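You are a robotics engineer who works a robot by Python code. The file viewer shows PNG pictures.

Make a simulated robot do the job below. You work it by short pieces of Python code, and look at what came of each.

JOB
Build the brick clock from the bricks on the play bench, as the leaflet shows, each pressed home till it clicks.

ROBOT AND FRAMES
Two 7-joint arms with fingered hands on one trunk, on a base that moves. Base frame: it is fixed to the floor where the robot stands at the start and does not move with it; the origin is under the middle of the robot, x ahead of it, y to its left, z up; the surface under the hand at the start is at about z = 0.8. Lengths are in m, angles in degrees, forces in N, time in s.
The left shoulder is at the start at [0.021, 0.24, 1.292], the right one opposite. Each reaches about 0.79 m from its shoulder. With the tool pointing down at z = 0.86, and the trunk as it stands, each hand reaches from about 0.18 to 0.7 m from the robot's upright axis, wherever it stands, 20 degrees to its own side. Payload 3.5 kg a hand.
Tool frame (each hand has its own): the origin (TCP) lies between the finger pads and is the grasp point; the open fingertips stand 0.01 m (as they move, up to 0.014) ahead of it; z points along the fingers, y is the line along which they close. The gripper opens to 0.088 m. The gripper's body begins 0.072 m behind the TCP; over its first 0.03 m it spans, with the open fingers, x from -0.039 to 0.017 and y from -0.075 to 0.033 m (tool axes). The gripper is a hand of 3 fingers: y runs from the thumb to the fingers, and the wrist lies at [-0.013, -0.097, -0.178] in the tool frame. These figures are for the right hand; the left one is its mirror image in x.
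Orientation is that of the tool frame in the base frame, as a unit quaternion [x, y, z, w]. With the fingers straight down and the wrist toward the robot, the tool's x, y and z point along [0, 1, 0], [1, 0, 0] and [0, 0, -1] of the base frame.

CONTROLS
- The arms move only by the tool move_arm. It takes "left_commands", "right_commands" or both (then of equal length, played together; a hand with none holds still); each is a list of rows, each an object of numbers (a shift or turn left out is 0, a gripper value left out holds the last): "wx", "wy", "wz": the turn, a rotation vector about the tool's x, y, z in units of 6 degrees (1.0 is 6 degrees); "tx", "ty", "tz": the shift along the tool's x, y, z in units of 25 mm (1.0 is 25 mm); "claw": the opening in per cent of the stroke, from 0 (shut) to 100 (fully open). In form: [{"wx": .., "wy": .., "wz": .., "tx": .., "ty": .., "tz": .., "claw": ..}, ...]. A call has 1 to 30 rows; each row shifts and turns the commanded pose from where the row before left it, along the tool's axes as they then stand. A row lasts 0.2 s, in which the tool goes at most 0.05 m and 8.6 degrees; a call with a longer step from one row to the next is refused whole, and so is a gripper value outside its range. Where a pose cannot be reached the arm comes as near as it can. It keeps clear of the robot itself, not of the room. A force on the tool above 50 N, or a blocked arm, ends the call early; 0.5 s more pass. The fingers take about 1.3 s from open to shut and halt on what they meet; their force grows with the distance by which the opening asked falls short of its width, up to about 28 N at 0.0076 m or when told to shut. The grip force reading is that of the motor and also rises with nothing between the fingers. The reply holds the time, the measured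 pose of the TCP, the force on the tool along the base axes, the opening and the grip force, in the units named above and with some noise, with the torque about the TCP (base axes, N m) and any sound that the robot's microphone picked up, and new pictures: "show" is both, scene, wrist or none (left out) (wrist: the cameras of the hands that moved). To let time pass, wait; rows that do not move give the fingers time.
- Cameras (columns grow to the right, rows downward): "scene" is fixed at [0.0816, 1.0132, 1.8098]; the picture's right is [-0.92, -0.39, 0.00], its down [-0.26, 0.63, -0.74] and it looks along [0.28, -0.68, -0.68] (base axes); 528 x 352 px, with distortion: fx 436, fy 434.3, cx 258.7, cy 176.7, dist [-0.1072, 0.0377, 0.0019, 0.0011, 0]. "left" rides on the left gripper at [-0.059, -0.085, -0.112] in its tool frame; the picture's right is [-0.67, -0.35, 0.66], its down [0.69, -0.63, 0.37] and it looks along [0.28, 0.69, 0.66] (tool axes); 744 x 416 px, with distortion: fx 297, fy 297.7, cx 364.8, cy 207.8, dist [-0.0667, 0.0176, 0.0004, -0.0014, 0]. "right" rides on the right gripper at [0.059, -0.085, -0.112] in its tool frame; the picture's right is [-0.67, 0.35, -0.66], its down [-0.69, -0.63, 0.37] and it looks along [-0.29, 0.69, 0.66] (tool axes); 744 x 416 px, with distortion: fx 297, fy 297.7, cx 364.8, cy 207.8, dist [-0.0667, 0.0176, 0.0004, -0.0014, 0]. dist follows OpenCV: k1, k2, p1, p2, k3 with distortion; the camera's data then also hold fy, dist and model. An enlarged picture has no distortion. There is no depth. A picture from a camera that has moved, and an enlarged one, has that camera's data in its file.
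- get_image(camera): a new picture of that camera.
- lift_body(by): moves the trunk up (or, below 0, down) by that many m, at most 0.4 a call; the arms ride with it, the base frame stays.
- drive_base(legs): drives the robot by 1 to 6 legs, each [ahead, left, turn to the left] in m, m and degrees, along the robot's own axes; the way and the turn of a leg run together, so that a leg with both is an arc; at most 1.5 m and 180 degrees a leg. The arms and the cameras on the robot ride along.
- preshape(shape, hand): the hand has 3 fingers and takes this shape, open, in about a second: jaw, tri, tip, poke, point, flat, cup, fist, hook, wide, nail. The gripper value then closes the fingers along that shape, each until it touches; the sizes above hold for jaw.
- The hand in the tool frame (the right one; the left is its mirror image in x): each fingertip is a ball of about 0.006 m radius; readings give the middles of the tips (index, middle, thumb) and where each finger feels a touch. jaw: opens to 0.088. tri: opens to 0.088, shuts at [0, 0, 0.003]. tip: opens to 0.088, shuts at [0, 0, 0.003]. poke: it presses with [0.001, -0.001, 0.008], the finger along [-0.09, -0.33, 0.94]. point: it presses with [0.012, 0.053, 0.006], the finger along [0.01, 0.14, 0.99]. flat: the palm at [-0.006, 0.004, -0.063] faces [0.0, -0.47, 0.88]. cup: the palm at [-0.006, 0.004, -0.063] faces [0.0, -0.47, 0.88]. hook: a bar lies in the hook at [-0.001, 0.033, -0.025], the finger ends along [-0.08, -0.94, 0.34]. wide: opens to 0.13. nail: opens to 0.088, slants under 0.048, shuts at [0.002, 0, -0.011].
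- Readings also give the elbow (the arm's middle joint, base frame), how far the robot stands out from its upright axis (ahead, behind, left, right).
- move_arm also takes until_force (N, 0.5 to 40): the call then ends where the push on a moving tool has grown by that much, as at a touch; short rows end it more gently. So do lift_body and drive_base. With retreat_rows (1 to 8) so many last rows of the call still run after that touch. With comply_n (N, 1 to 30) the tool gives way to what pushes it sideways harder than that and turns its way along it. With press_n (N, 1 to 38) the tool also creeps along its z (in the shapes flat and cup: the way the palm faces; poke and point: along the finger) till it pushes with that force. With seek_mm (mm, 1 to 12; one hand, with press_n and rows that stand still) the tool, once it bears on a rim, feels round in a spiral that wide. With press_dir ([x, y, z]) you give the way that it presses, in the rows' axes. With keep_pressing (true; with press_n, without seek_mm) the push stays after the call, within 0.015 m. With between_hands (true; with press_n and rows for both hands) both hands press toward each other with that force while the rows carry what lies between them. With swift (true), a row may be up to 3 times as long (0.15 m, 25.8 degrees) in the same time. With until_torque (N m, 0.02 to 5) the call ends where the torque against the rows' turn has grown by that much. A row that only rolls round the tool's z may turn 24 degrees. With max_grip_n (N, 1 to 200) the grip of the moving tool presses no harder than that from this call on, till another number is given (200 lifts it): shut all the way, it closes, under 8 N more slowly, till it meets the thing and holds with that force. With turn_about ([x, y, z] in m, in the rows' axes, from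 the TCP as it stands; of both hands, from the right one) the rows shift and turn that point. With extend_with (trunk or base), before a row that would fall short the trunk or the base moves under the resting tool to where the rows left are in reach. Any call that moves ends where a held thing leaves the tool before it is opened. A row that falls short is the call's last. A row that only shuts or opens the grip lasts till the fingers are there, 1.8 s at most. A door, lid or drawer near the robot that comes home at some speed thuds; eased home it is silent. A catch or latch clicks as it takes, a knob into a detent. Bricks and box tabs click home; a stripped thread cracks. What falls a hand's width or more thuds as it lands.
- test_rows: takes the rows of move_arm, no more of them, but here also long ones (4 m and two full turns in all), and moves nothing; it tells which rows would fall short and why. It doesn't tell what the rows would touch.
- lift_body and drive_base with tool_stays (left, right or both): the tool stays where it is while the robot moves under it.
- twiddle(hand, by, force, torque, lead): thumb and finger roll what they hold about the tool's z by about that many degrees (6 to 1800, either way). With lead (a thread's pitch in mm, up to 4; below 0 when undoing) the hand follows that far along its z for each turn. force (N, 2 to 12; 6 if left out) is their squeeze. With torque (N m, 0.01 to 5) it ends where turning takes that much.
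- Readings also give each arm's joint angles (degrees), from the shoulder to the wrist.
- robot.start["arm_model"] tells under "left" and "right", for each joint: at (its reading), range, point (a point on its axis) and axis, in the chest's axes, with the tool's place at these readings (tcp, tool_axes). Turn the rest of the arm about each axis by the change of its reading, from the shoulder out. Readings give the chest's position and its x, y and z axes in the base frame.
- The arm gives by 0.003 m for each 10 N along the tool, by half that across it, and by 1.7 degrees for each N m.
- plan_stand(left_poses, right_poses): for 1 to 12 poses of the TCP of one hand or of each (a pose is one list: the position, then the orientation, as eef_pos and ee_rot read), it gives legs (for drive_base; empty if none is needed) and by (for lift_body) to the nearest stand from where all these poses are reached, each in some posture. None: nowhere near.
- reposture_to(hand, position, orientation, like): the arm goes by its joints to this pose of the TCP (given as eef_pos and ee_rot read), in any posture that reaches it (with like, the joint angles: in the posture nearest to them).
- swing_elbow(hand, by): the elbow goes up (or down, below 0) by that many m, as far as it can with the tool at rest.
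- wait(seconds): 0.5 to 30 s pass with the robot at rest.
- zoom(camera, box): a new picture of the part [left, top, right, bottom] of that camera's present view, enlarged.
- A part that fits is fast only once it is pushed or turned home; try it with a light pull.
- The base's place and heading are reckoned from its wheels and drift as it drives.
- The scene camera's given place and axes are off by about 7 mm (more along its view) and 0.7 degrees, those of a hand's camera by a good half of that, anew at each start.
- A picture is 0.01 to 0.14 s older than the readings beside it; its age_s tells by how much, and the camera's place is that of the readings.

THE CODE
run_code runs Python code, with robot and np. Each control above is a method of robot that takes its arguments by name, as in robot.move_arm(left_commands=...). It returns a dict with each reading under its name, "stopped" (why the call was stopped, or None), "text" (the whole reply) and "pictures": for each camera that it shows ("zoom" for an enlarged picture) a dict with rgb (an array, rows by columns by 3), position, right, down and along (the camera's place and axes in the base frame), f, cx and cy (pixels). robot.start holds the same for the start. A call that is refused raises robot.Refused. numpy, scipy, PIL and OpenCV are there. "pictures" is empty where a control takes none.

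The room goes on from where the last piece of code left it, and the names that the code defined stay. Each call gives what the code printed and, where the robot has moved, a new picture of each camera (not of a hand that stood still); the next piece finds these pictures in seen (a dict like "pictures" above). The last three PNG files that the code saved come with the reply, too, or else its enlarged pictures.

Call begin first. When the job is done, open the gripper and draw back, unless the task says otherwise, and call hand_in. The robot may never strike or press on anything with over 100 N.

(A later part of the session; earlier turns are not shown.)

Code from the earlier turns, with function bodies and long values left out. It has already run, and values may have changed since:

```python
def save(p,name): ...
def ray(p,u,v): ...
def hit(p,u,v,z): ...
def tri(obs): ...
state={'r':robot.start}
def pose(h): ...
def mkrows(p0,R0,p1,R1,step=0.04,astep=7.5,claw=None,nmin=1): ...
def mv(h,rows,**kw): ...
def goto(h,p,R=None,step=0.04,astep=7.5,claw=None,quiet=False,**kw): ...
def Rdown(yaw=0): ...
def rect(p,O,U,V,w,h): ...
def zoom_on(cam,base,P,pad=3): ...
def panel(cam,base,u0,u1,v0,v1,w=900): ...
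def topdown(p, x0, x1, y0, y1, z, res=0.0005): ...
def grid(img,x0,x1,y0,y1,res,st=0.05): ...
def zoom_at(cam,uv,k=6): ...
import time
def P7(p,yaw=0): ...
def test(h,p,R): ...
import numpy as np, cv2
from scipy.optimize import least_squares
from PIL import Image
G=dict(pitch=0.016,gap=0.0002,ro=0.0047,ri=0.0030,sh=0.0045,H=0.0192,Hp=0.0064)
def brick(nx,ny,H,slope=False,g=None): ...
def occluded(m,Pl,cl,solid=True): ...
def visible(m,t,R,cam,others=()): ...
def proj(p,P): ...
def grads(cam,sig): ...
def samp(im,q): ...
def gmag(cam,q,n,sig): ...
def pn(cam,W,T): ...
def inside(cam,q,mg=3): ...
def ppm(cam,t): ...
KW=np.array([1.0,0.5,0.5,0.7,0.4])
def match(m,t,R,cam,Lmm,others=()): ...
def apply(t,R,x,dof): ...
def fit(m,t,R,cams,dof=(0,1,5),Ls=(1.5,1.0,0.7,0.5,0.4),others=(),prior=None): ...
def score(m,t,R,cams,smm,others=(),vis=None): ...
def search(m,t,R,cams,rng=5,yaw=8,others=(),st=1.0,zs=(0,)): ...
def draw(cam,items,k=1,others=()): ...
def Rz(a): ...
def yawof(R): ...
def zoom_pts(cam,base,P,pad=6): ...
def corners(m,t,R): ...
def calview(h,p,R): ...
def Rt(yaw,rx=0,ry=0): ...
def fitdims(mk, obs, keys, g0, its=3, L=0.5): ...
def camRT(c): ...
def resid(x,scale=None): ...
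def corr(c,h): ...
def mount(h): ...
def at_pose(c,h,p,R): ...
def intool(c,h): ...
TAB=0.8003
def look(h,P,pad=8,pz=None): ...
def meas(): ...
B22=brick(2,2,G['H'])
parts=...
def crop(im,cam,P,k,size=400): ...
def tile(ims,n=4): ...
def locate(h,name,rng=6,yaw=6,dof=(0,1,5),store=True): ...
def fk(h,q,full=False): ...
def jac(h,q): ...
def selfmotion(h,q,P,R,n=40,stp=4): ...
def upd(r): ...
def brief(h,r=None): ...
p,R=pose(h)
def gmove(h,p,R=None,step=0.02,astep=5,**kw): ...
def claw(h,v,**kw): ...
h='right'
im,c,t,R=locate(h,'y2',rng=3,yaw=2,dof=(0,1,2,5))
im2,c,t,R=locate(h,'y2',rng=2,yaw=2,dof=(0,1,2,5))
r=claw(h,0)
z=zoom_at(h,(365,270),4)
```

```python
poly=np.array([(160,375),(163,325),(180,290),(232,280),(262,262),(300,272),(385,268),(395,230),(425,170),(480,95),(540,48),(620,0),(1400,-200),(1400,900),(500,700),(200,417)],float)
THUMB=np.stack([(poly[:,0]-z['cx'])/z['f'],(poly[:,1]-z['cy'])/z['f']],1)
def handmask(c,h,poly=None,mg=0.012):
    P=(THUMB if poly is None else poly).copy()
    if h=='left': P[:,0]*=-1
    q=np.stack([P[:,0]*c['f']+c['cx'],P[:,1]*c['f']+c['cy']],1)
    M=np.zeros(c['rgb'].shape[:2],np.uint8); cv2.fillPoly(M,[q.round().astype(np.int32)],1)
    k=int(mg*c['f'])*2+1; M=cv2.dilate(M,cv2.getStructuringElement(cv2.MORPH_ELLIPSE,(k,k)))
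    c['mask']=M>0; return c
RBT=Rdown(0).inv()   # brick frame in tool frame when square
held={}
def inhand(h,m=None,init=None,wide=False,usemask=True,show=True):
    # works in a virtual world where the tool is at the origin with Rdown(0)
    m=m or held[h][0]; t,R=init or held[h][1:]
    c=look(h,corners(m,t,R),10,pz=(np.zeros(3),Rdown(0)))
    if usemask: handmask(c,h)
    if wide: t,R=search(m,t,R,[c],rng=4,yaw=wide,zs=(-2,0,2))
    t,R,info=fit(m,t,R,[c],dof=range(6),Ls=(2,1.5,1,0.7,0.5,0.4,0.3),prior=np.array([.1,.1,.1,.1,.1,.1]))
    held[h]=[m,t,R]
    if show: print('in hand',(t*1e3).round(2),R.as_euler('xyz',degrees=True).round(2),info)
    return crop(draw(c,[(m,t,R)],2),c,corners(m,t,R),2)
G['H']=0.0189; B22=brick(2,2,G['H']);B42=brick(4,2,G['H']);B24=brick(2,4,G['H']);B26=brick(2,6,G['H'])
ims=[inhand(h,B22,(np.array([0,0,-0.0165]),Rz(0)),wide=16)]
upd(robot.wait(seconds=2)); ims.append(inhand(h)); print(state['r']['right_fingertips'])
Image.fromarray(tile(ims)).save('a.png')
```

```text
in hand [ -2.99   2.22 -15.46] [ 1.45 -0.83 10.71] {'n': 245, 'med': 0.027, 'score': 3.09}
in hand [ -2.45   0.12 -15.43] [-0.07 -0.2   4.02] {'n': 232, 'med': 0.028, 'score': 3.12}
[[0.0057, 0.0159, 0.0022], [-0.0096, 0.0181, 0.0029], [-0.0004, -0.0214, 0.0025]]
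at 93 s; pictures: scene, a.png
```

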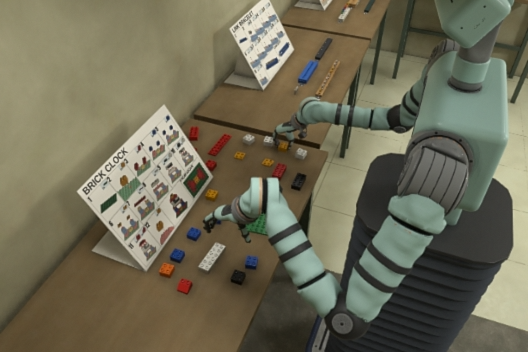

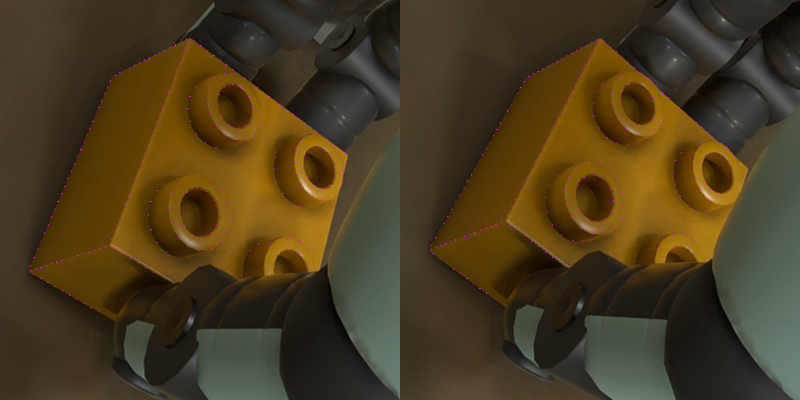

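```python
for i in range(3):
    upd(robot.wait(seconds=1)); inhand(h,wide=6); print(state['r']['right_fingertips'],state['r']['right_finger_force'],state['r']['right_opening'])
p,R=pose(h); gmove(h,p+[0,0,0.03],R,step=0.008); inhand(h,wide=6)
gmove(h,p+[0,0,0.08],R,step=0.015); im=inhand(h,wide=6)
gmove(h,[0.448,0.10,0.89],Rdown(5),step=0.03); im=inhand(h,wide=6)
upd(robot.wait(seconds=1)); im=inhand(h,wide=6)
Image.fromarray(im).save('a.png')
```

```text
in hand [ -2.77   1.81 -15.59] [-0.07 -0.59 -3.81] {'n': 234, 'med': 0.029, 'score': 3.02}
[[0.0057, 0.0159, 0.0022], [-0.0102, 0.0163, 0.0037], [0.0022, -0.0205, 0.0013]] 27.8 0.0207
in hand [ -2.68   1.01 -15.6 ] [ 0.34 -0.26 -1.28] {'n': 234, 'med': 0.03, 'score': 3.09}
[[0.0057, 0.0159, 0.0022], [-0.0092, 0.0177, 0.0032], [0.0012, -0.0215, 0.0025]] 28.4 0.0206
in hand [ -2.67   0.96 -15.59] [ 0.37 -0.25 -1.11] {'n': 233, 'med': 0.027, 'score': 3.07}
[[0.0057, 0.0159, 0.0022], [-0.0102, 0.0174, 0.0037], [0.0012, -0.0215, 0.0025]] 27.3 0.0206
right [ 495.9 -165.7  845.1] rpy [-0.3  0.4 -4.1] F [-0.2, 0.9, 0.1] open 0.0204 grip 27.7 q [13, 23, -6, 86, 34, -70, 34] smin 0.093 t 97.6 
in hand [ -2.62   0.83 -15.69] [ 0.44 -0.08 -0.78] {'n': 232, 'med': 0.038, 'score': 3.0}
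right [ 496.7 -165.1  897. ] rpy [ 0.1  0.5 -4. ] F [0.4, -0.1, 0.2] open 0.0205 grip 27.7 q [14, 24, -3, 94, 40, -82, 37] smin 0.100 t 98.8 
in hand [ -2.12  -0.96 -15.83] [0.02 0.46 5.26] {'n': 226, 'med': 0.033, 'score': 3.04}
right [450.  101.9 887.3] rpy [-0.3 -0.2  4.8] F [0.2, 0.7, 0.7] open 0.0208 grip 28.0 q [23, 11, -39, 97, 25, -92, 70] smin 0.101 t 101.1 
in hand [ -2.59   0.8  -15.57] [-0.6  -0.21 -0.19] {'n': 237, 'med': 0.043, 'score': 3.16}
in hand [ -2.54   0.79 -15.63] [-0.59 -0.22 -0.2 ] {'n': 237, 'med': 0.048, 'score': 3.17}
at 102 s; pictures: scene, right, a.png
```

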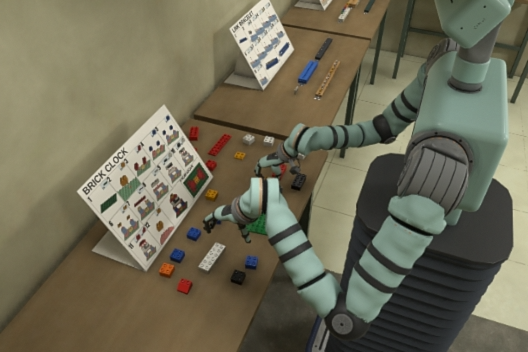

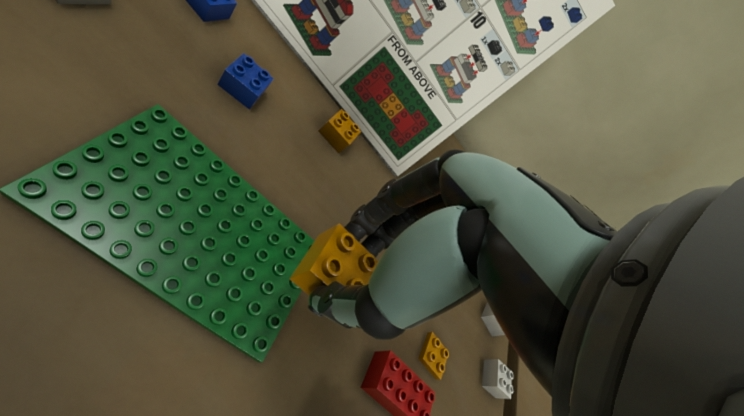

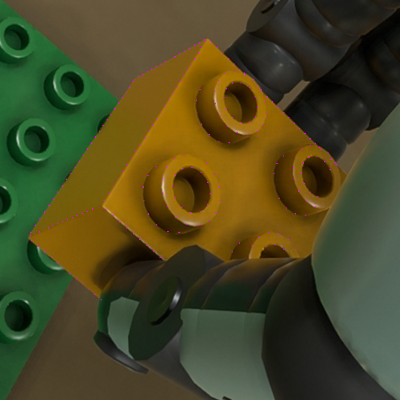

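```python
def watch(n,dt=0.5):
    for i in range(n):
        upd(robot.wait(seconds=dt)); inhand(h,wide=6,show=False); m,t,R=held[h]
        print((t*1e3).round(2),R.as_euler('xyz',degrees=True).round(1),state['r'][h+'_finger_force'],state['r'][h+'_opening'])
watch(8)
mv(h,[dict(claw=0)],max_grip_n=18); print('18 N'); watch(8)
```

```text
[ -2.52   0.78 -15.66] [-0.6 -0.2 -0.2] 28.0 0.0208
[ -2.52   0.77 -15.67] [-0.6 -0.2 -0.2] 28.1 0.0208
[ -2.53   0.77 -15.66] [-0.6 -0.2 -0.2] 27.6 0.0208
[ -2.52   0.77 -15.67] [-0.6 -0.2 -0.2] 28.0 0.0208
[ -2.53   0.77 -15.67] [-0.6 -0.2 -0.2] 27.6 0.0208
[ -2.51   0.77 -15.69] [-0.6 -0.2 -0.2] 27.8 0.0208
[ -2.52   0.79 -15.65] [-0.6 -0.2 -0.1] 27.6 0.0208
[ -2.53   0.78 -15.65] [-0.6 -0.2 -0.2] 28.3 0.0208
18 N
[ -2.08   0.67 -16.02] [ 0.6  0.1 -1.3] 18.5 0.0215
[ -2.1    0.67 -15.99] [ 0.5  0.1 -1.3] 17.9 0.0215
[ -2.08   0.66 -16.01] [ 0.5  0.1 -1.3] 18.3 0.0215
[ -2.07   0.66 -16.02] [ 0.5  0.1 -1.4] 17.7 0.0215
[ -2.1    0.67 -16.  ] [ 0.5  0.1 -1.3] 18.2 0.0215
[ -2.11   0.67 -15.98] [ 0.5  0.2 -1.3] 18.6 0.0215
[ -2.09   0.66 -16.  ] [ 0.5  0.1 -1.4] 17.9 0.0215
[ -2.11   0.67 -15.98] [ 0.5  0.2 -1.3] 18.1 0.0215
at 111 s; pictures: scene, 252_zoom.png, 254_zoom.png, 256_zoom.png
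```

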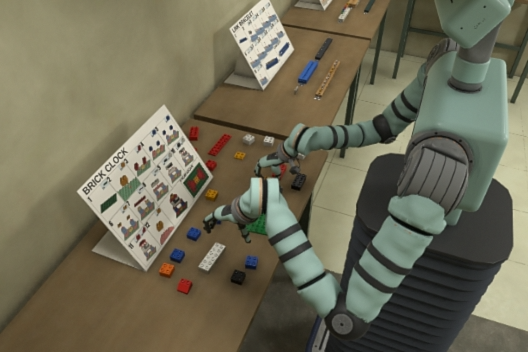

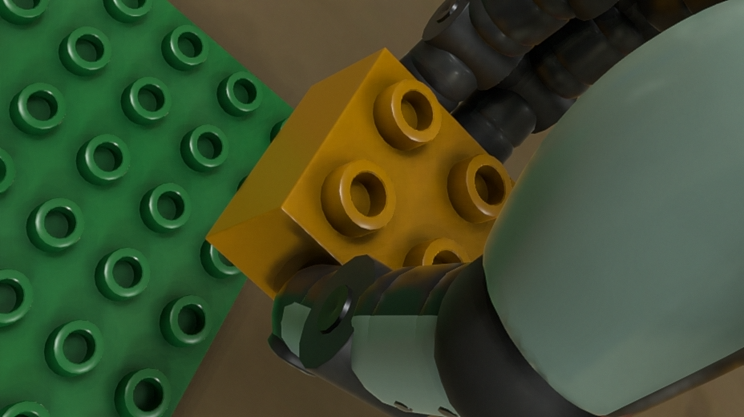

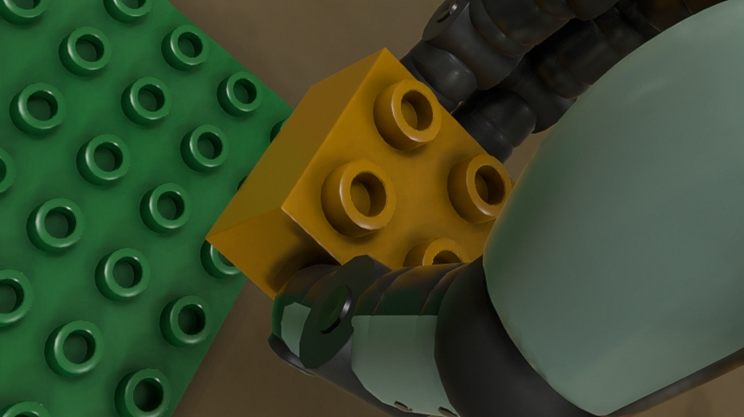

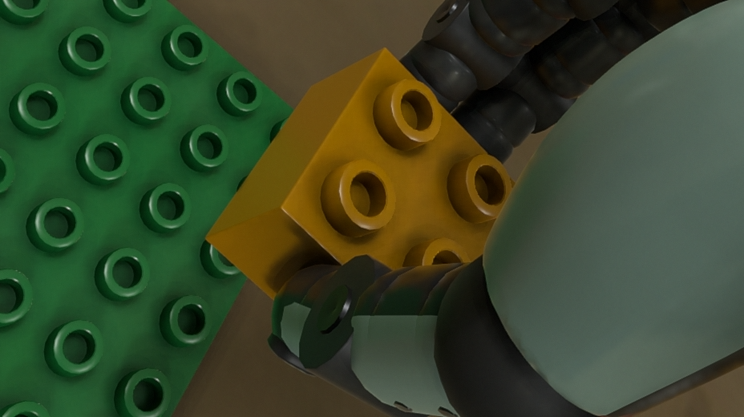

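```python
G['H']=0.01885;G['Hp']=0.0060;G['hl']=0.006
PL=brick(6,10,G['Hp']);B22=brick(2,2,G['H']);P22=brick(2,2,G['Hp']);B42=brick(4,2,G['H']);B24=brick(2,4,G['H']);B26=brick(2,6,G['H']);P28=brick(2,8,G['Hp']);SL=brick(2,2,G['H'],slope=True)
built=[(PL,np.zeros(3),Rz(0))]
SP=[np.array([0.4479,0.1638,0.8005]),Rz(7.47)]
def world(items,t,R): return [(m,R.apply(tl)+t,R*Rl) for m,tl,Rl in items]
def fitmulti(items,t,R,cams,dof=range(6),Ls=(2,1.5,1,0.7,0.5,0.4),others=(),prior=None,pivot=None):
    t=np.array(t,float); dof=list(dof); pv=np.zeros(3) if pivot is None else np.array(pivot)
    items=[(m,tl-pv,Rl) for m,tl,Rl in items]; t=t+R.apply(pv); t00,R00=t.copy(),R
    for L in Ls:
        Wd=world(items,t,R); obs=[]
        for c in cams:
            Ps=[];qs=[];ns=[];ws=[]
            for j,(m,tw,Rw) in enumerate(Wd):
                oth=[o for i,o in enumerate(Wd) if i!=j and i>0]+list(others)
                i,q,n,w=match(m,tw,Rw,c,L,oth)
                if len(i): Ps.append(items[j][2].apply(m['P'][i])+items[j][1]);qs.append(q);ns.append(n);ws.append(w)
            if Ps: obs.append((c,np.concatenate(Ps),np.concatenate(qs),np.concatenate(ns),np.sqrt(np.concatenate(ws)),ppm(c,t)))
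        def res(x):
            t1,R1=apply(t,R,x,dof)
            out=[((proj(c,R1.apply(P)+t1)-q)*n).sum(1)/s*w for c,P,q,n,w,s in obs]
            if prior is not None: out.append(np.r_[(t1-t00)*1e3,np.degrees((R1*R00.inv()).as_rotvec())]*prior)
            return np.concatenate(out)
        s=least_squares(res,np.zeros(len(dof)),loss='cauchy',f_scale=L/4,jac=lambda x:np.stack([(res(x+e*1e-2)-res(x-e*1e-2))/2e-2 for e in np.eye(len(dof))],1))
        t,R=apply(t,R,s.x,dof)
    return t-R.apply(pv),R,dict(n=len(s.fun),med=round(float(np.median(np.abs(s.fun))),3))
def heldworld(h):
    p,R=pose(h); m,t,Rb=held[h]; Q=R*RBT; return m,p+Q.apply(t),Q*Rb
def measure(h,tl,Rl,wide=5,show=True,big=0.045):
    """offset of held brick from its target, in the plate's axes"""
    im1=inhand(h,wide=wide,show=show); hw=heldworld(h)
    tw=SP[1].apply(tl)+SP[0]
    box=np.array([[x,y,z] for x in(-big,big) for y in(-big,big+0.0) for z in(-0.02,0.02)])+tw
    c=handmask(look(h,box,4),h,mg=0.02)
    c2=handmask(look(h,corners(PL,*SP),4),h,mg=0.02)
    t,R,info=fitmulti(built,SP[0],SP[1],[c,c2],others=[hw],pivot=tl,Ls=(2.5,1.5,1,0.6,0.4),prior=np.array([.1,.1,.1,.3,.3,.3]))
    e=R.inv().apply(hw[1]-t)-tl; eR=R.inv()*hw[2]*Rl.inv()
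    if show: print('struct',(t*1e3).round(1),R.as_euler('xyz',degrees=True).round(2),info); 
    print('  OFFSET',(e*1e3).round(2),eR.as_euler('xyz',degrees=True).round(2))
    im2=draw(c,world(built,t,R)+[hw],2)
    return dict(e=e,eR=eR,t=t,R=R,hw=hw,im1=im1,im2=im2,c=c,c2=c2)
def toolfor(h,tb,Rb):
    m,t,R=held[h]; Q=Rb*R.inv(); return tb-Q.apply(t),Q*Rdown(0)
def over(h,tl,Rl,dz,S=None,**kw):
    t,R=S or SP; p,Rt_=toolfor(h,R.apply(tl+np.array([0,0,dz]))+t,R*Rl); return gmove(h,p,Rt_,**kw)
z0=0.0064
tl,Rl=np.array([0,0,z0]),Rz(0)
held[h][0]=B22
over(h,tl,Rl,0.04); over(h,tl,Rl,0.012,step=0.007)
M=measure(h,tl,Rl); Image.fromarray(M['im2']).save('a.png')
```

```text
right [449.7 164.1 864.2] rpy [-0.7 -0.1  8.9] F [0.2, 0.2, 0.4] open 0.0215 grip 17.7 q [31, 9, -50, 86, 24, -86, 77] smin 0.107 t 112.7 
right [449.3 162.9 834.8] rpy [-0.7 -0.1  8.9] F [0.3, 0.1, -0.5] open 0.0215 grip 17.9 q [31, 9, -53, 80, 21, -79, 77] smin 0.105 t 113.9 
in hand [ -2.47   0.94 -15.52] [ 0.68  0.53 -1.28] {'n': 236, 'med': 0.036, 'score': 3.22}
struct [447.4 163.8 800.3] [-0.18 -0.1   7.59] {'n': 3105, 'med': 0.068}
  OFFSET [-0.7  -0.52 12.54] [0.2  0.5  0.06]
at 114 s; pictures: scene, right, a.png
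```

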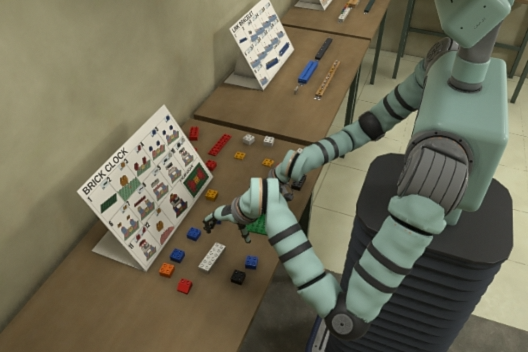

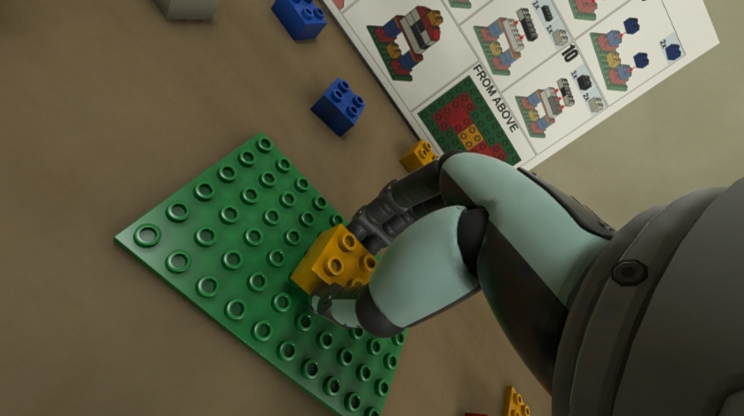

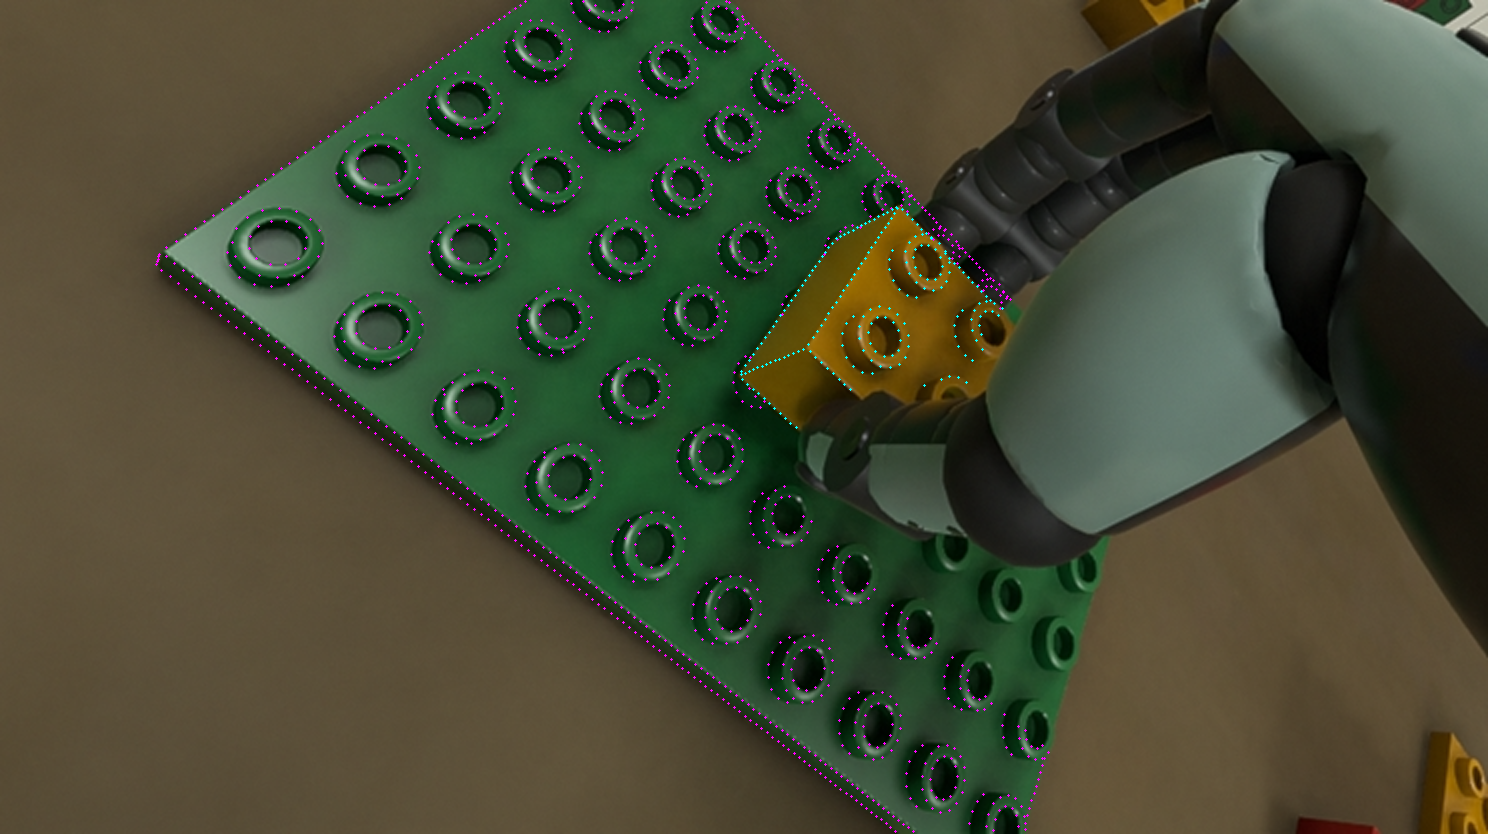

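```python
M=None
def align(h,tl,Rl,dz,tol=0.6,atol=0.8,n=4,show=False):
    for i in range(n):
        M=measure(h,tl,Rl,show=show)
        if np.linalg.norm(M['e'][:2])*1e3<tol and abs(M['e'][2]-dz)<0.002 and np.abs(M['eR'].as_euler('xyz',degrees=True)).max()<atol: break
        if i<n-1: over(h,tl,Rl,dz,S=(M['t'],M['R']),step=0.004,astep=2,quiet=True)
    return M
M=align(h,tl,Rl,0.007)
r=mv(h,[dict(tz=0.04)]*8,until_force=4); brief(h)
M=measure(h,tl,Rl); Image.fromarray(M['im2']).save('a.png')
```

```text
OFFSET [-0.69 -0.54 12.52] [0.21 0.53 0.06]
  OFFSET [-0.66  0.06  7.24] [ 0.32  0.13 -0.4 ]
  OFFSET [ 0.31 -0.22  7.05] [-0.19  0.06  0.1 ]
   >> stopped in row 7 (right hand): the force on the tool changed by as much as was asked; the commanded pose now lies on the row's line, as far along as the tool got
right [451.9 162.8 825.9] rpy [-1.  -0.6  8.9] F [-0.6, 0.0, 0.1] open 0.0216 grip 18.0 q [31, 8, -54, 78, 20, -77, 78] smin 0.104 t 117.3 stopped in row 7 (right hand): the force on the tool changed by as much as was asked; the commanded pose now lies on the row's line, as far along as the tool got
in hand [ -2.46   0.58 -15.44] [ 0.11  0.66 -1.53] {'n': 232, 'med': 0.035, 'score': 3.24}
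struct [448.9 162.7 800.8] [-0.99 -2.57  7.41] {'n': 2523, 'med': 0.187}
  OFFSET [ 1.13 -0.27  3.15] [0.1  2.63 0.02]
at 117 s; pictures: scene, right, a.png
```

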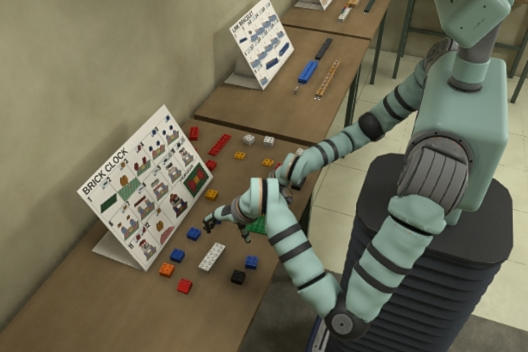

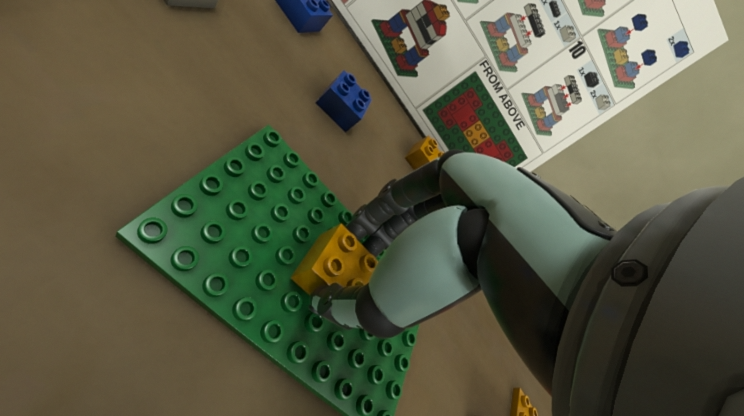

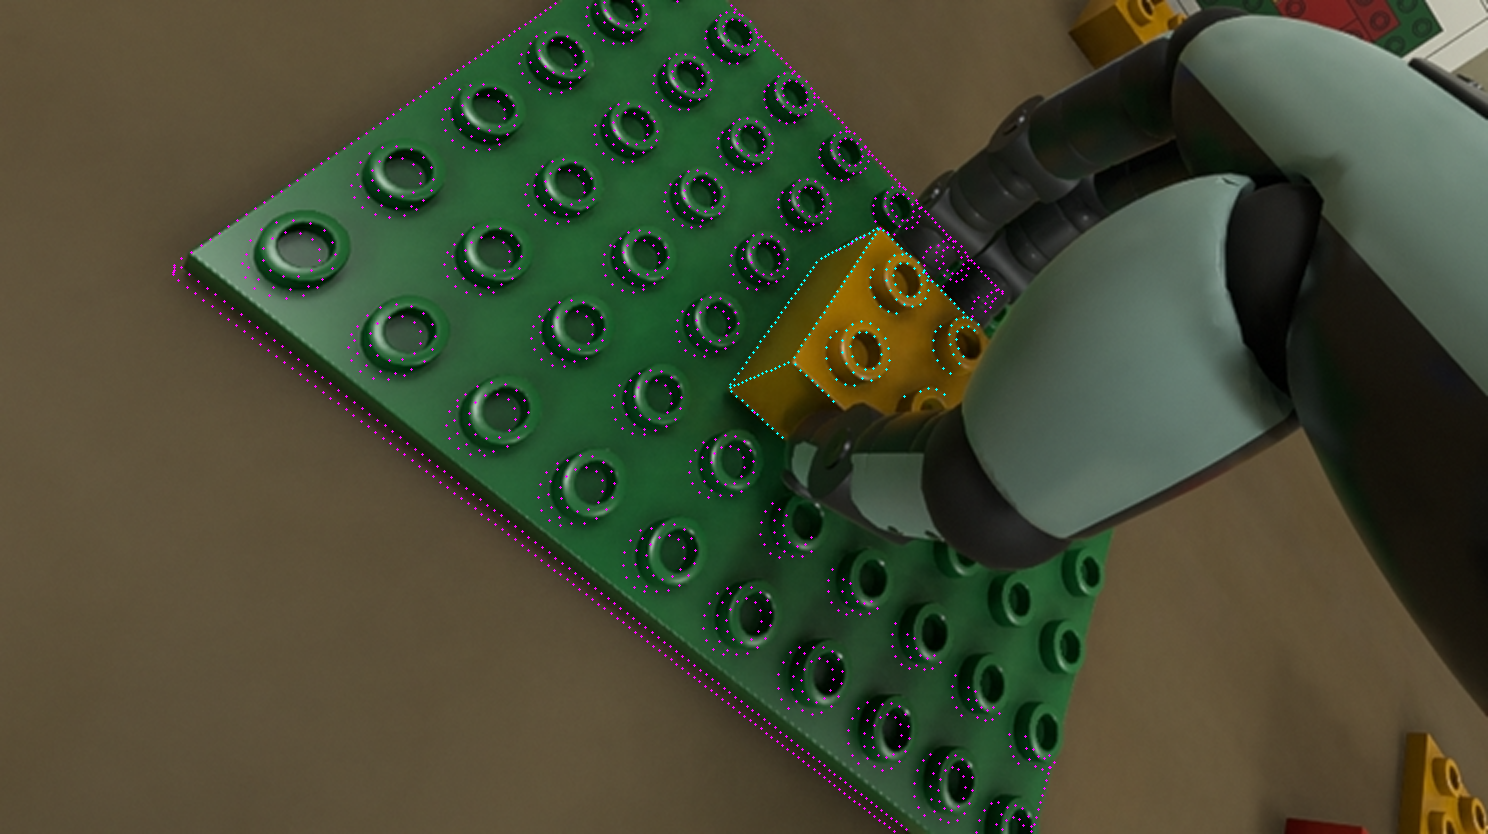

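```python
def searchmulti(items,t,R,cams,others=(),rng=4,zr=2,st=1.0,yaws=(0,),pivot=None,nmax=900):
    pv=np.zeros(3) if pivot is None else np.array(pivot)
    gx=np.arange(-rng,rng+.01,st); D=np.array([(x,y,z) for x in gx for y in gx for z in np.arange(-zr,zr+.01,1.0)])*1e-3; best=[]
    Wd=world(items,t,R); data=[]
    for c in cams:
        W=[];T=[];w=[]
        for j,(m,tw,Rw) in enumerate(Wd):
            v=visible(m,tw,Rw,c,[o for i,o in enumerate(Wd) if i!=j and i>0]+list(others)); Wj=Rw.apply(m['P'])+tw; v&=inside(c,proj(c,Wj))
            if v.any(): W.append(Wj[v]);T.append(Rw.apply(m['T'][v]));w.append(KW[m['K'][v]])
        if not W: continue
        W=np.concatenate(W);T=np.concatenate(T);w=np.concatenate(w)
        k=np.random.RandomState(0).permutation(len(W))[:nmax]; data.append((c,W[k],T[k],w[k]))
    cw=t+R.apply(pv)
    for a in yaws:
        tot=np.zeros(len(D))
        for c,W,T,w in data:
            W=Rz(a).apply(W-cw)+cw; _,n=pn(c,W,Rz(a).apply(T)); q=proj(c,(W[None]+D[:,None]).reshape(-1,3))
            sig=max(0.8,0.35*ppm(c,cw)); g=gmag(c,q.reshape(len(D),-1,2),np.broadcast_to(n,(len(D),)+n.shape),sig)*sig
            tot+=(np.sqrt(np.minimum(g,12))*w[None]).sum(1)
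        j=tot.argmax(); best.append((tot[j],a,D[j]))
    s,a,d=max(best,key=lambda b:b[0])
    return Rz(a).apply(t-cw)+cw+d,Rz(a)*R
def seestruct(h,tl,others=(),big=0.045,rng=4,yaws=(0,),mask=True):
    tw=SP[1].apply(tl)+SP[0]
    box=np.array([[x,y,z] for x in(-big,big) for y in(-big,big) for z in(-0.02,0.02)])+tw
    c=look(h,box,4); c2=look(h,corners(PL,*SP),4)
    if mask: handmask(c,h,mg=0.02);handmask(c2,h,mg=0.02)
    t,R=searchmulti(built,SP[0],SP[1],[c,c2],others,rng=rng,yaws=yaws,pivot=tl)
    t,R,info=fitmulti(built,t,R,[c,c2],others=others,pivot=tl,Ls=(1.2,0.8),dof=(0,1,2,5))
    t,R,info=fitmulti(built,t,R,[c,c2],others=others,pivot=tl,Ls=(0.8,0.6,0.4),prior=np.array([.1,.1,.1,.3,.3,.3]))
    return t,R,info,c,c2
def measure(h,tl,Rl,wide=5,show=True,**kw):
    im1=inhand(h,wide=wide,show=show,usemask=MASK[0]); hw=heldworld(h)
    t,R,info,c,c2=seestruct(h,tl,[hw],**kw)
    e=R.inv().apply(hw[1]-t)-tl; eR=R.inv()*hw[2]*Rl.inv()
    if show or info['med']>0.12: print('struct',(t*1e3).round(1),R.as_euler('xyz',degrees=True).round(2),info); 
    print('  OFFSET',(e*1e3).round(2),eR.as_euler('xyz',degrees=True).round(2))
    im2=draw(c,world(built,t,R)+[hw],2)
    return dict(e=e,eR=eR,t=t,R=R,hw=hw,im1=im1,im2=im2,c=c,c2=c2)
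MASK=[True]
t0=time.time();M=measure(h,tl,Rl);print(time.time()-t0); Image.fromarray(M['im2']).save('a.png')
```

```text
in hand [ -2.49   0.59 -15.44] [ 0.12  0.69 -1.51] {'n': 235, 'med': 0.034, 'score': 3.25}
struct [449.7 162.7 800.8] [-0.09 -0.11  7.59] {'n': 3008, 'med': 0.069}
  OFFSET [-0.14  0.01  3.26] [-0.79  0.21 -0.18]
3.3657948970794678
at 117 s; pictures: a.png
```

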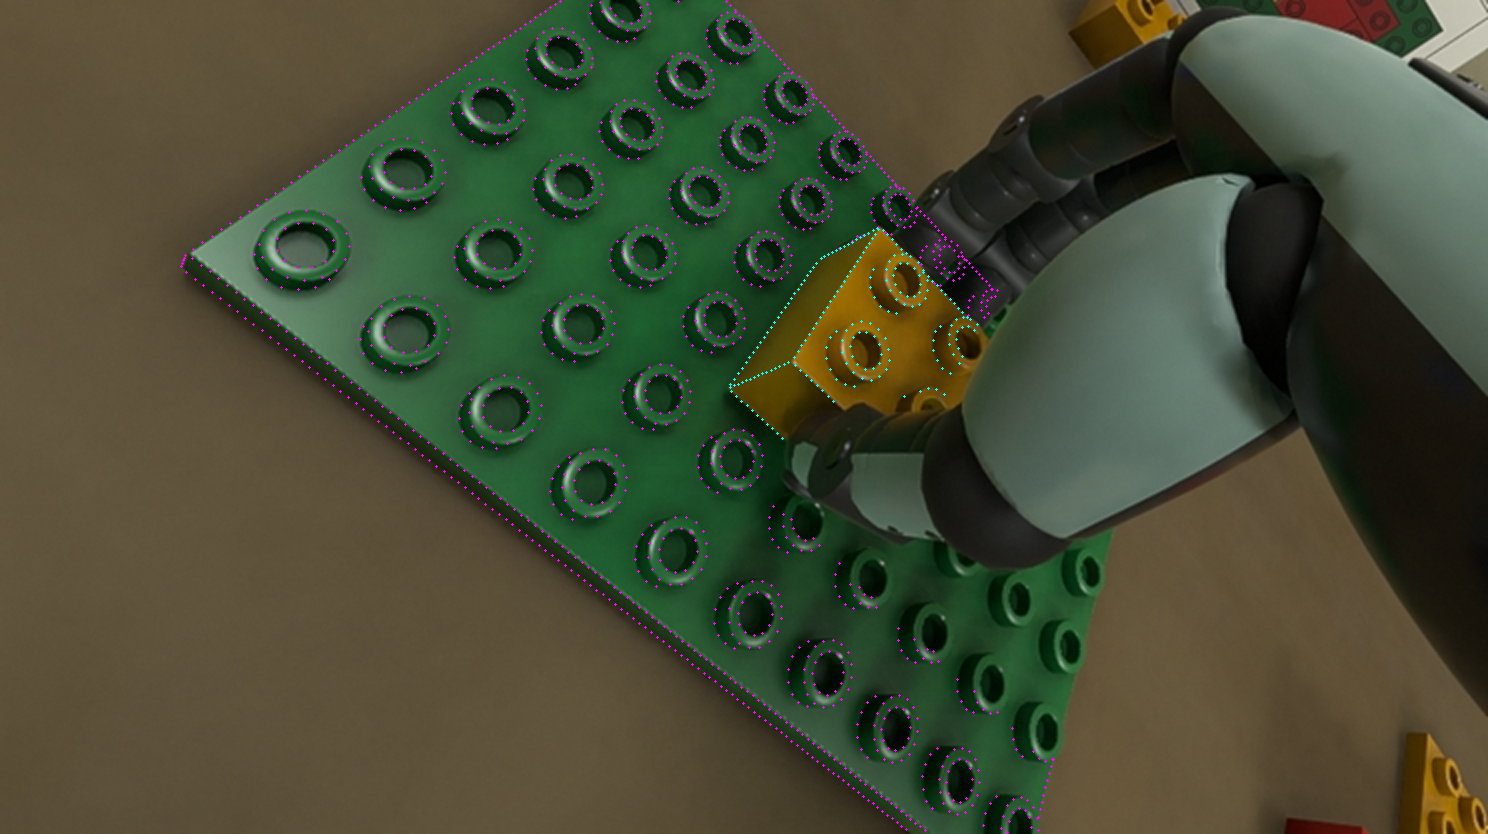

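```python
r=mv(h,[dict(tz=0)]*10,press_n=15); brief(h); print(r['text'])
M=measure(h,tl,Rl); Image.fromarray(M['im2']).save('a.png')
```

```text
>> heard: click
right [451.1 163.7 820.8] rpy [-1.  -0.8  8.8] F [-1.1, -3.5, 13.4] open 0.0225 grip 18.1 q [31, 8, -54, 76, 19, -75, 77] smin 0.103 t 119.5 
clock: 119.5
left_eef_pos: [0.4212, 0.4208, 1.0011]
left_ee_rot: [0.708, 0.706, 0.001, -0.001]
left_wrist_force: [0.6, 0.6, 0.4]
left_mean force: [-0.05, -0.03, 0.08]
left_ft_torque: [0.01, 0.03, -0.01]
left_opening: 0.0878
left_finger_force: 0.1
left_shape: jaw
left_fingertips: [[-0.0042, 0.0491, 0.0019], [0.009, 0.0499, 0.0035], [0.0001, -0.0502, 0.0012]]
left_joint angles: [11.1, 34.7, -8.7, 123.9, 58.1, -107.6, 61.8]
left_elbow: [0.0976, 0.5508, 1.0501]
right_eef_pos: [0.4511, 0.1637, 0.8208]
right_ee_rot: [0.651, 0.759, 0.0, 0.011]
right_wrist_force: [-1.1, -3.5, 13.4]
right_mean force: [-0.95, -1.92, 12.05]
right_ft_torque: [-0.01, 0.0, -0.03]
right_opening: 0.0225
right_finger_force: 18.1
right_shape: jaw
right_fingertips: [[0.0044, 0.0169, 0.0028], [-0.0096, 0.0167, 0.0034], [-0.0001, -0.0215, 0.0024]]
right_touch: [[0.0042, 0.0149, 0.0032], [-0.0098, 0.0144, 0.0031], [-0.0003, -0.0179, 0.0025]]
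right_joint angles: [31.4, 7.8, -54.0, 76.4, 18.6, -75.4, 77.4]
right_elbow: [0.186, -0.0948, 1.0376]
right joints allow a turn about the tool's z of: [30.0, -60.0]
trunk travel left (down, up): [-0.367, 0.088]
robot x, y, heading: [-0.0011, 0.1497, -0.1]
stands out: [0.502, 0.23, 0.479, 0.314]
chest position: [-0.0244, 0.1496, 1.2919]
chest axes: [[0.9998, 0.0009, -0.0219], [-0.0009, 1.0, -0.0006], [0.0219, 0.0006, 0.9998]]
heard: click
in hand [ -2.45   0.12 -14.14] [ 0.87  0.57 -1.3 ] {'n': 228, 'med': 0.033, 'score': 3.23}
struct [448.9 163.3 800.1] [-0.06 -0.15  7.45] {'n': 2910, 'med': 0.067}
  OFFSET [ 0.02 -0.06  0.18] [-0.   -0.12  0.01]
at 120 s; pictures: scene, right, a.png
```

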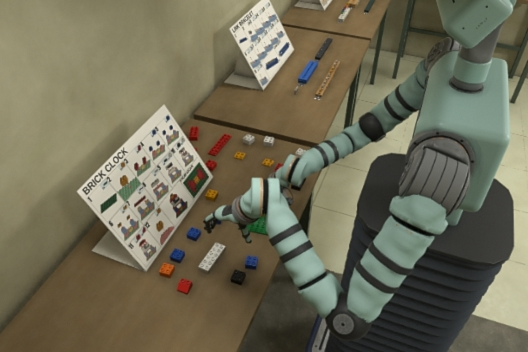

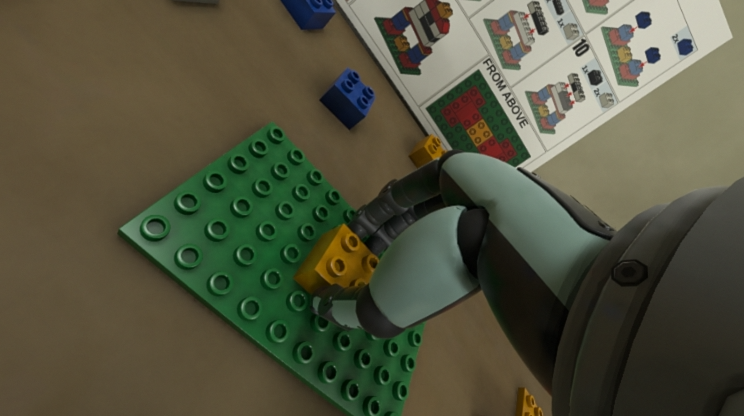

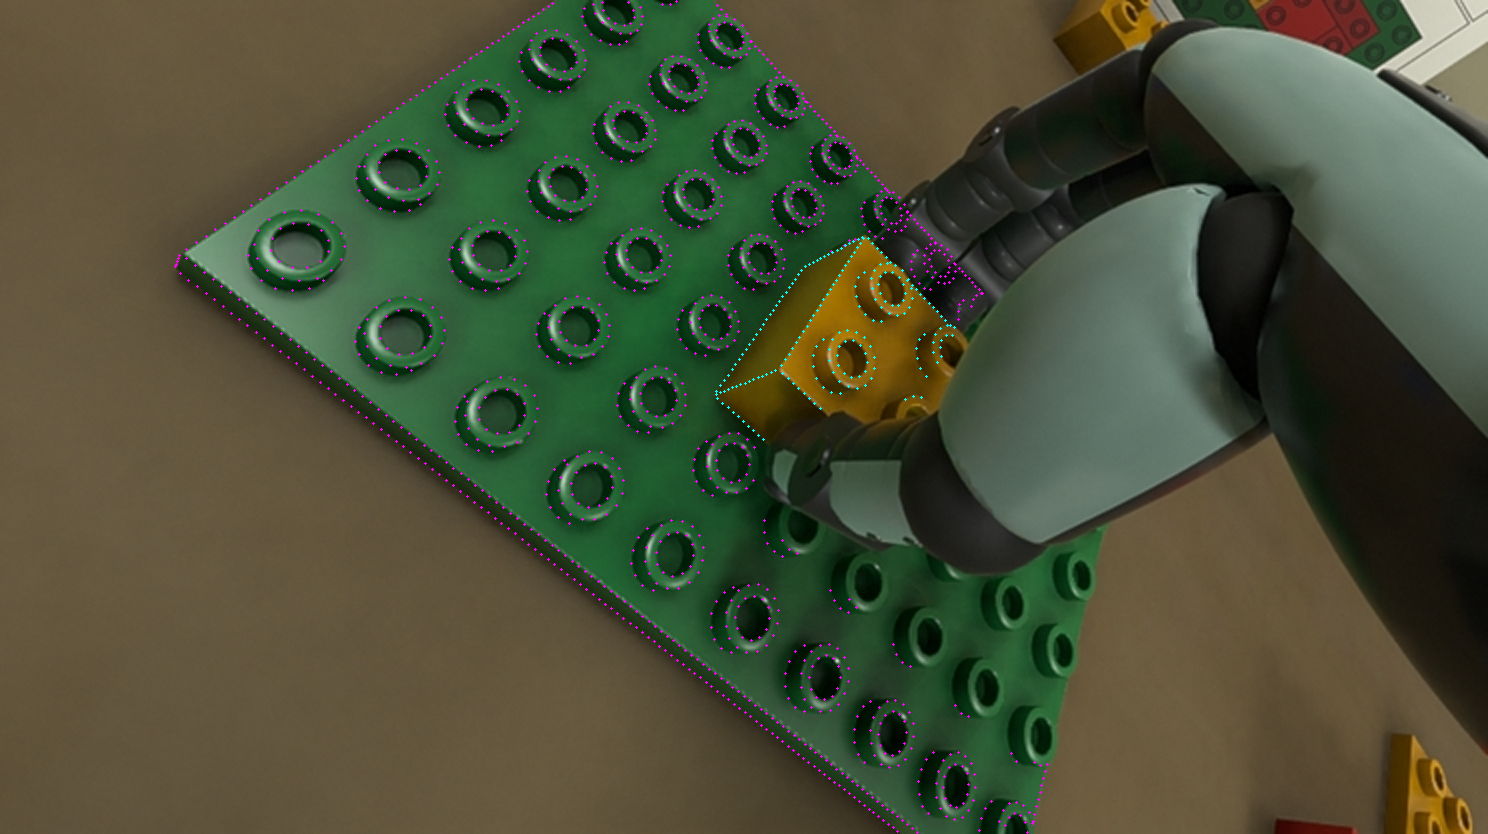

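```python
upd(robot.wait(seconds=0.5)); brief(h)
def release(h,op,up=0.04):
    upd(robot.wait(seconds=0.5)); F=state['r'][h+'_mean force']
    if F[2]>4:
        mv(h,[dict(tz=-float(F[2]-2)*0.0003/0.025/2)]*2+[dict(tz=0)]*2); print('eased',F,state['r'][h+'_wrist_force'])
    claw(h,op); mv(h,[dict(tz=0)]); brief(h)
    p,R=pose(h); gmove(h,p+[0,0,0.02],R,step=0.005,quiet=True); gmove(h,p+[0,0,up],R,step=0.012)
def check(h,tl,Rl,m,**kw):
    """after letting go: structure pose, and new brick's offset; hand must be clear"""
    t,R,info,c,c2=seestruct(h,tl,[(m,SP[1].apply(tl)+SP[0],SP[1]*Rl)],**kw)
    tw,Rw=R.apply(tl)+t,R*Rl; cz=handmask(look(h,corners(m,tw,Rw),10),h,mg=0.03)
    t1,R1,i2=fit(m,tw,Rw,[cz],dof=range(6),Ls=(1.5,1,0.6,0.4),others=world(built[1:],t,R))
    print('struct',(t*1e3).round(1),R.as_euler('xyz',degrees=True).round(2),info,' SEAT',((R.inv().apply(t1-t)-tl)*1e3).round(2),(R.inv()*R1*Rl.inv()).as_euler('xyz',degrees=True).round(2),i2)
    SP[0]=np.array([t[0],t[1],SP[0][2]]);SP[1]=Rz(yawof(R))
    return draw(c,world(built,t,R)+[(m,t1,R1)],1)
release(h,50,0.06)
im=check(h,tl,Rl,B22); built.append((B22,tl,Rl)); Image.fromarray(im).save('a.png')
print(test(h,[0.46,-0.034,0.816],Rdown(91.6)));print(test(h,[0.46,-0.034,0.816],Rdown(-88.4)))
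```

```text
right [451.1 163.7 820.8] rpy [-1.  -0.8  8.8] F [-0.5, -2.4, 13.7] open 0.0225 grip 18.6 q [31, 8, -54, 76, 19, -75, 77] smin 0.103 t 120.1 
eased [-0.82, -2.74, 14.08] [-0.6, -2.1, 7.9]
right [450.8 164.1 821.5] rpy [-0.9 -0.7  8.9] F [0.7, 0.1, 0.1] open 0.0435 grip 0.2 q [31, 8, -54, 77, 19, -76, 77] smin 0.103 t 123.9 
right [450.1 162.5 882.4] rpy [-0.9 -0.7  8.9] F [0.6, -0.1, 0.4] open 0.0435 grip 0.0 q [30, 8, -48, 89, 25, -90, 76] smin 0.106 t 126.6 
struct [449.8 163.9 799.5] [-0.03 -0.18  8.16] {'n': 3884, 'med': 0.075}  SEAT [ 0.01 -0.05  0.26] [ 0.01 -0.15  0.01] {'n': 326, 'med': 0.03, 'score': 3.3}
every row is in reach
right fingertips at the last pose, as now bent (base frame): [[0.454, -0.005, 0.812], [0.469, -0.005, 0.812], [0.461, -0.062, 0.814]]
every row is in reach
right fingertips at the last pose, as now bent (base frame): [[0.466, -0.061, 0.812], [0.451, -0.061, 0.812], [0.459, -0.004, 0.814]]
at 127 s; pictures: scene, right, a.png
```

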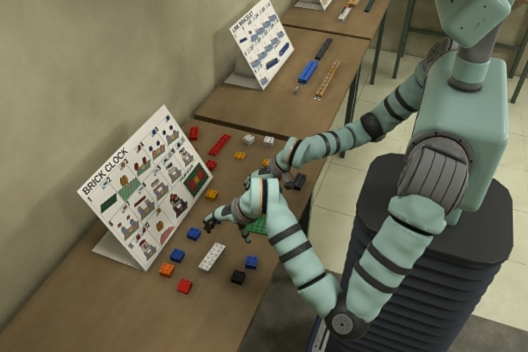

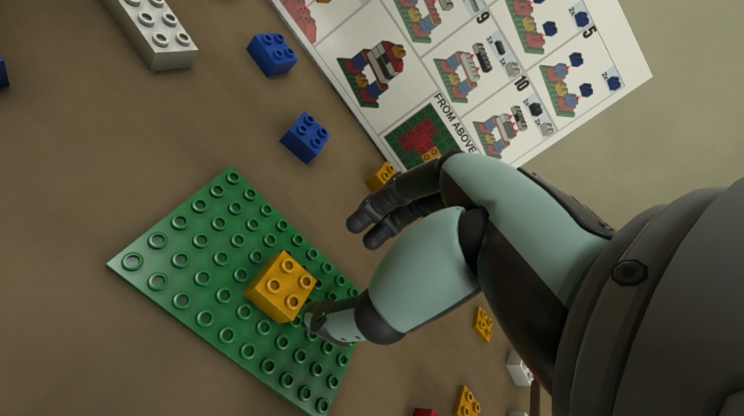

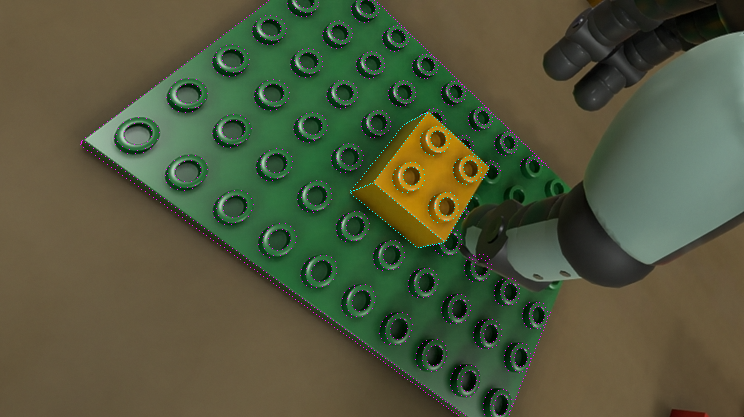

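```python
def ik(h,q,P,R,its=30):
    q=np.array(q,float)
    for it in range(its):
        P1,R1=fk(h,q); e=np.r_[P-P1,0.2*(R*R1.inv()).as_rotvec()]; n=np.linalg.norm(e)
        if n<1e-4: break
        if n>0.03: e*=0.03/n
        J=jac(h,q); q+=np.degrees(J.T@np.linalg.solve(J@J.T+1e-5*np.eye(6),e))
    return q,n
def predict(h,P,R,q=None):
    q,n=ik(h,state['r'][h+'_joint angles'] if q is None else q,np.array(P),R,80)
    print('predict',q.round(0),'smin %.3f'%np.linalg.svd(jac(h,q))[1][-1],'err %.4f'%n); return q
# 2x4 as a brick long in x
m,t,R=parts['r1']; parts['r1']=[B42,t,R*Rz(90)]
t=parts['r1'][1]; yw=yawof(parts['r1'][2])
gmove(h,[0.46,0.05,0.93],Rdown(20))
claw(h,92)
gmove(h,[t[0],t[1],0.92],Rdown(yw),astep=6)
q=predict(h,[t[0],t[1],0.815],Rdown(yw))
P,R=fk(h,q)
for qq,s,e in selfmotion(h,q,P,R,n=8,stp=14): print(qq.round(0),round(s,3),e.round(3))
```

```text
right [458.7  51.5 931.1] rpy [ 0.3 -0.2 20.2] F [-0.5, 0.1, -0.3] open 0.0435 grip 0.0 q [29, 30, -41, 105, 46, -85, 58] smin 0.090 t 128.3 
right [461.7 -34.1 918.6] rpy [ 0.1 -0.  91.5] F [1.0, 0.5, -0.1] open 0.0814 grip 0.1 q [40, 44, -43, 79, 115, -81, -44] smin 0.078 t 132.1 
predict [ 37.  32. -43.  59. 110. -76. -63.] smin 0.063 err 0.0000
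[  63.   40. -105.   59.  164.  -45.  -91.] 0.055 [ 0.288 -0.215  1.193]
[ 60.  41. -97.  59. 155. -47. -86.] 0.054 [ 0.279 -0.222  1.182]
[ 56.  41. -89.  59. 146. -50. -80.] 0.054 [ 0.27  -0.226  1.169]
[ 52.  40. -80.  59. 138. -54. -76.] 0.054 [ 0.26  -0.229  1.155]
[ 48.  39. -71.  59. 130. -59. -71.] 0.055 [ 0.25  -0.229  1.141]
[ 44.  38. -62.  59. 123. -64. -68.] 0.057 [ 0.239 -0.227  1.125]
[ 40.  35. -52.  59. 116. -70. -65.] 0.06 [ 0.229 -0.221  1.109]
[ 37.  32. -43.  59. 110. -76. -63.] 0.063 [ 0.219 -0.212  1.094]
[ 34.  28. -33.  58. 104. -82. -61.] 0.066 [ 0.211 -0.2    1.079]
[ 32.  24. -24.  58.  97. -88. -60.] 0.069 [ 0.203 -0.184  1.066]
[ 30.  19. -14.  58.  91. -95. -59.] 0.072 [ 0.198 -0.166  1.056]
[  29.   14.   -5.   58.   85. -101.  -60.] 0.073 [ 0.194 -0.146  1.048]
[  29.    9.    5.   58.   78. -106.  -61.] 0.074 [ 0.193 -0.124  1.043]
[  30.    4.   15.   58.   71. -111.  -62.] 0.074 [ 0.194 -0.102  1.042]
[  32.   -1.   24.   58.   64. -115.  -65.] 0.073 [ 0.197 -0.081  1.044]
at 132 s; pictures: scene, right
```

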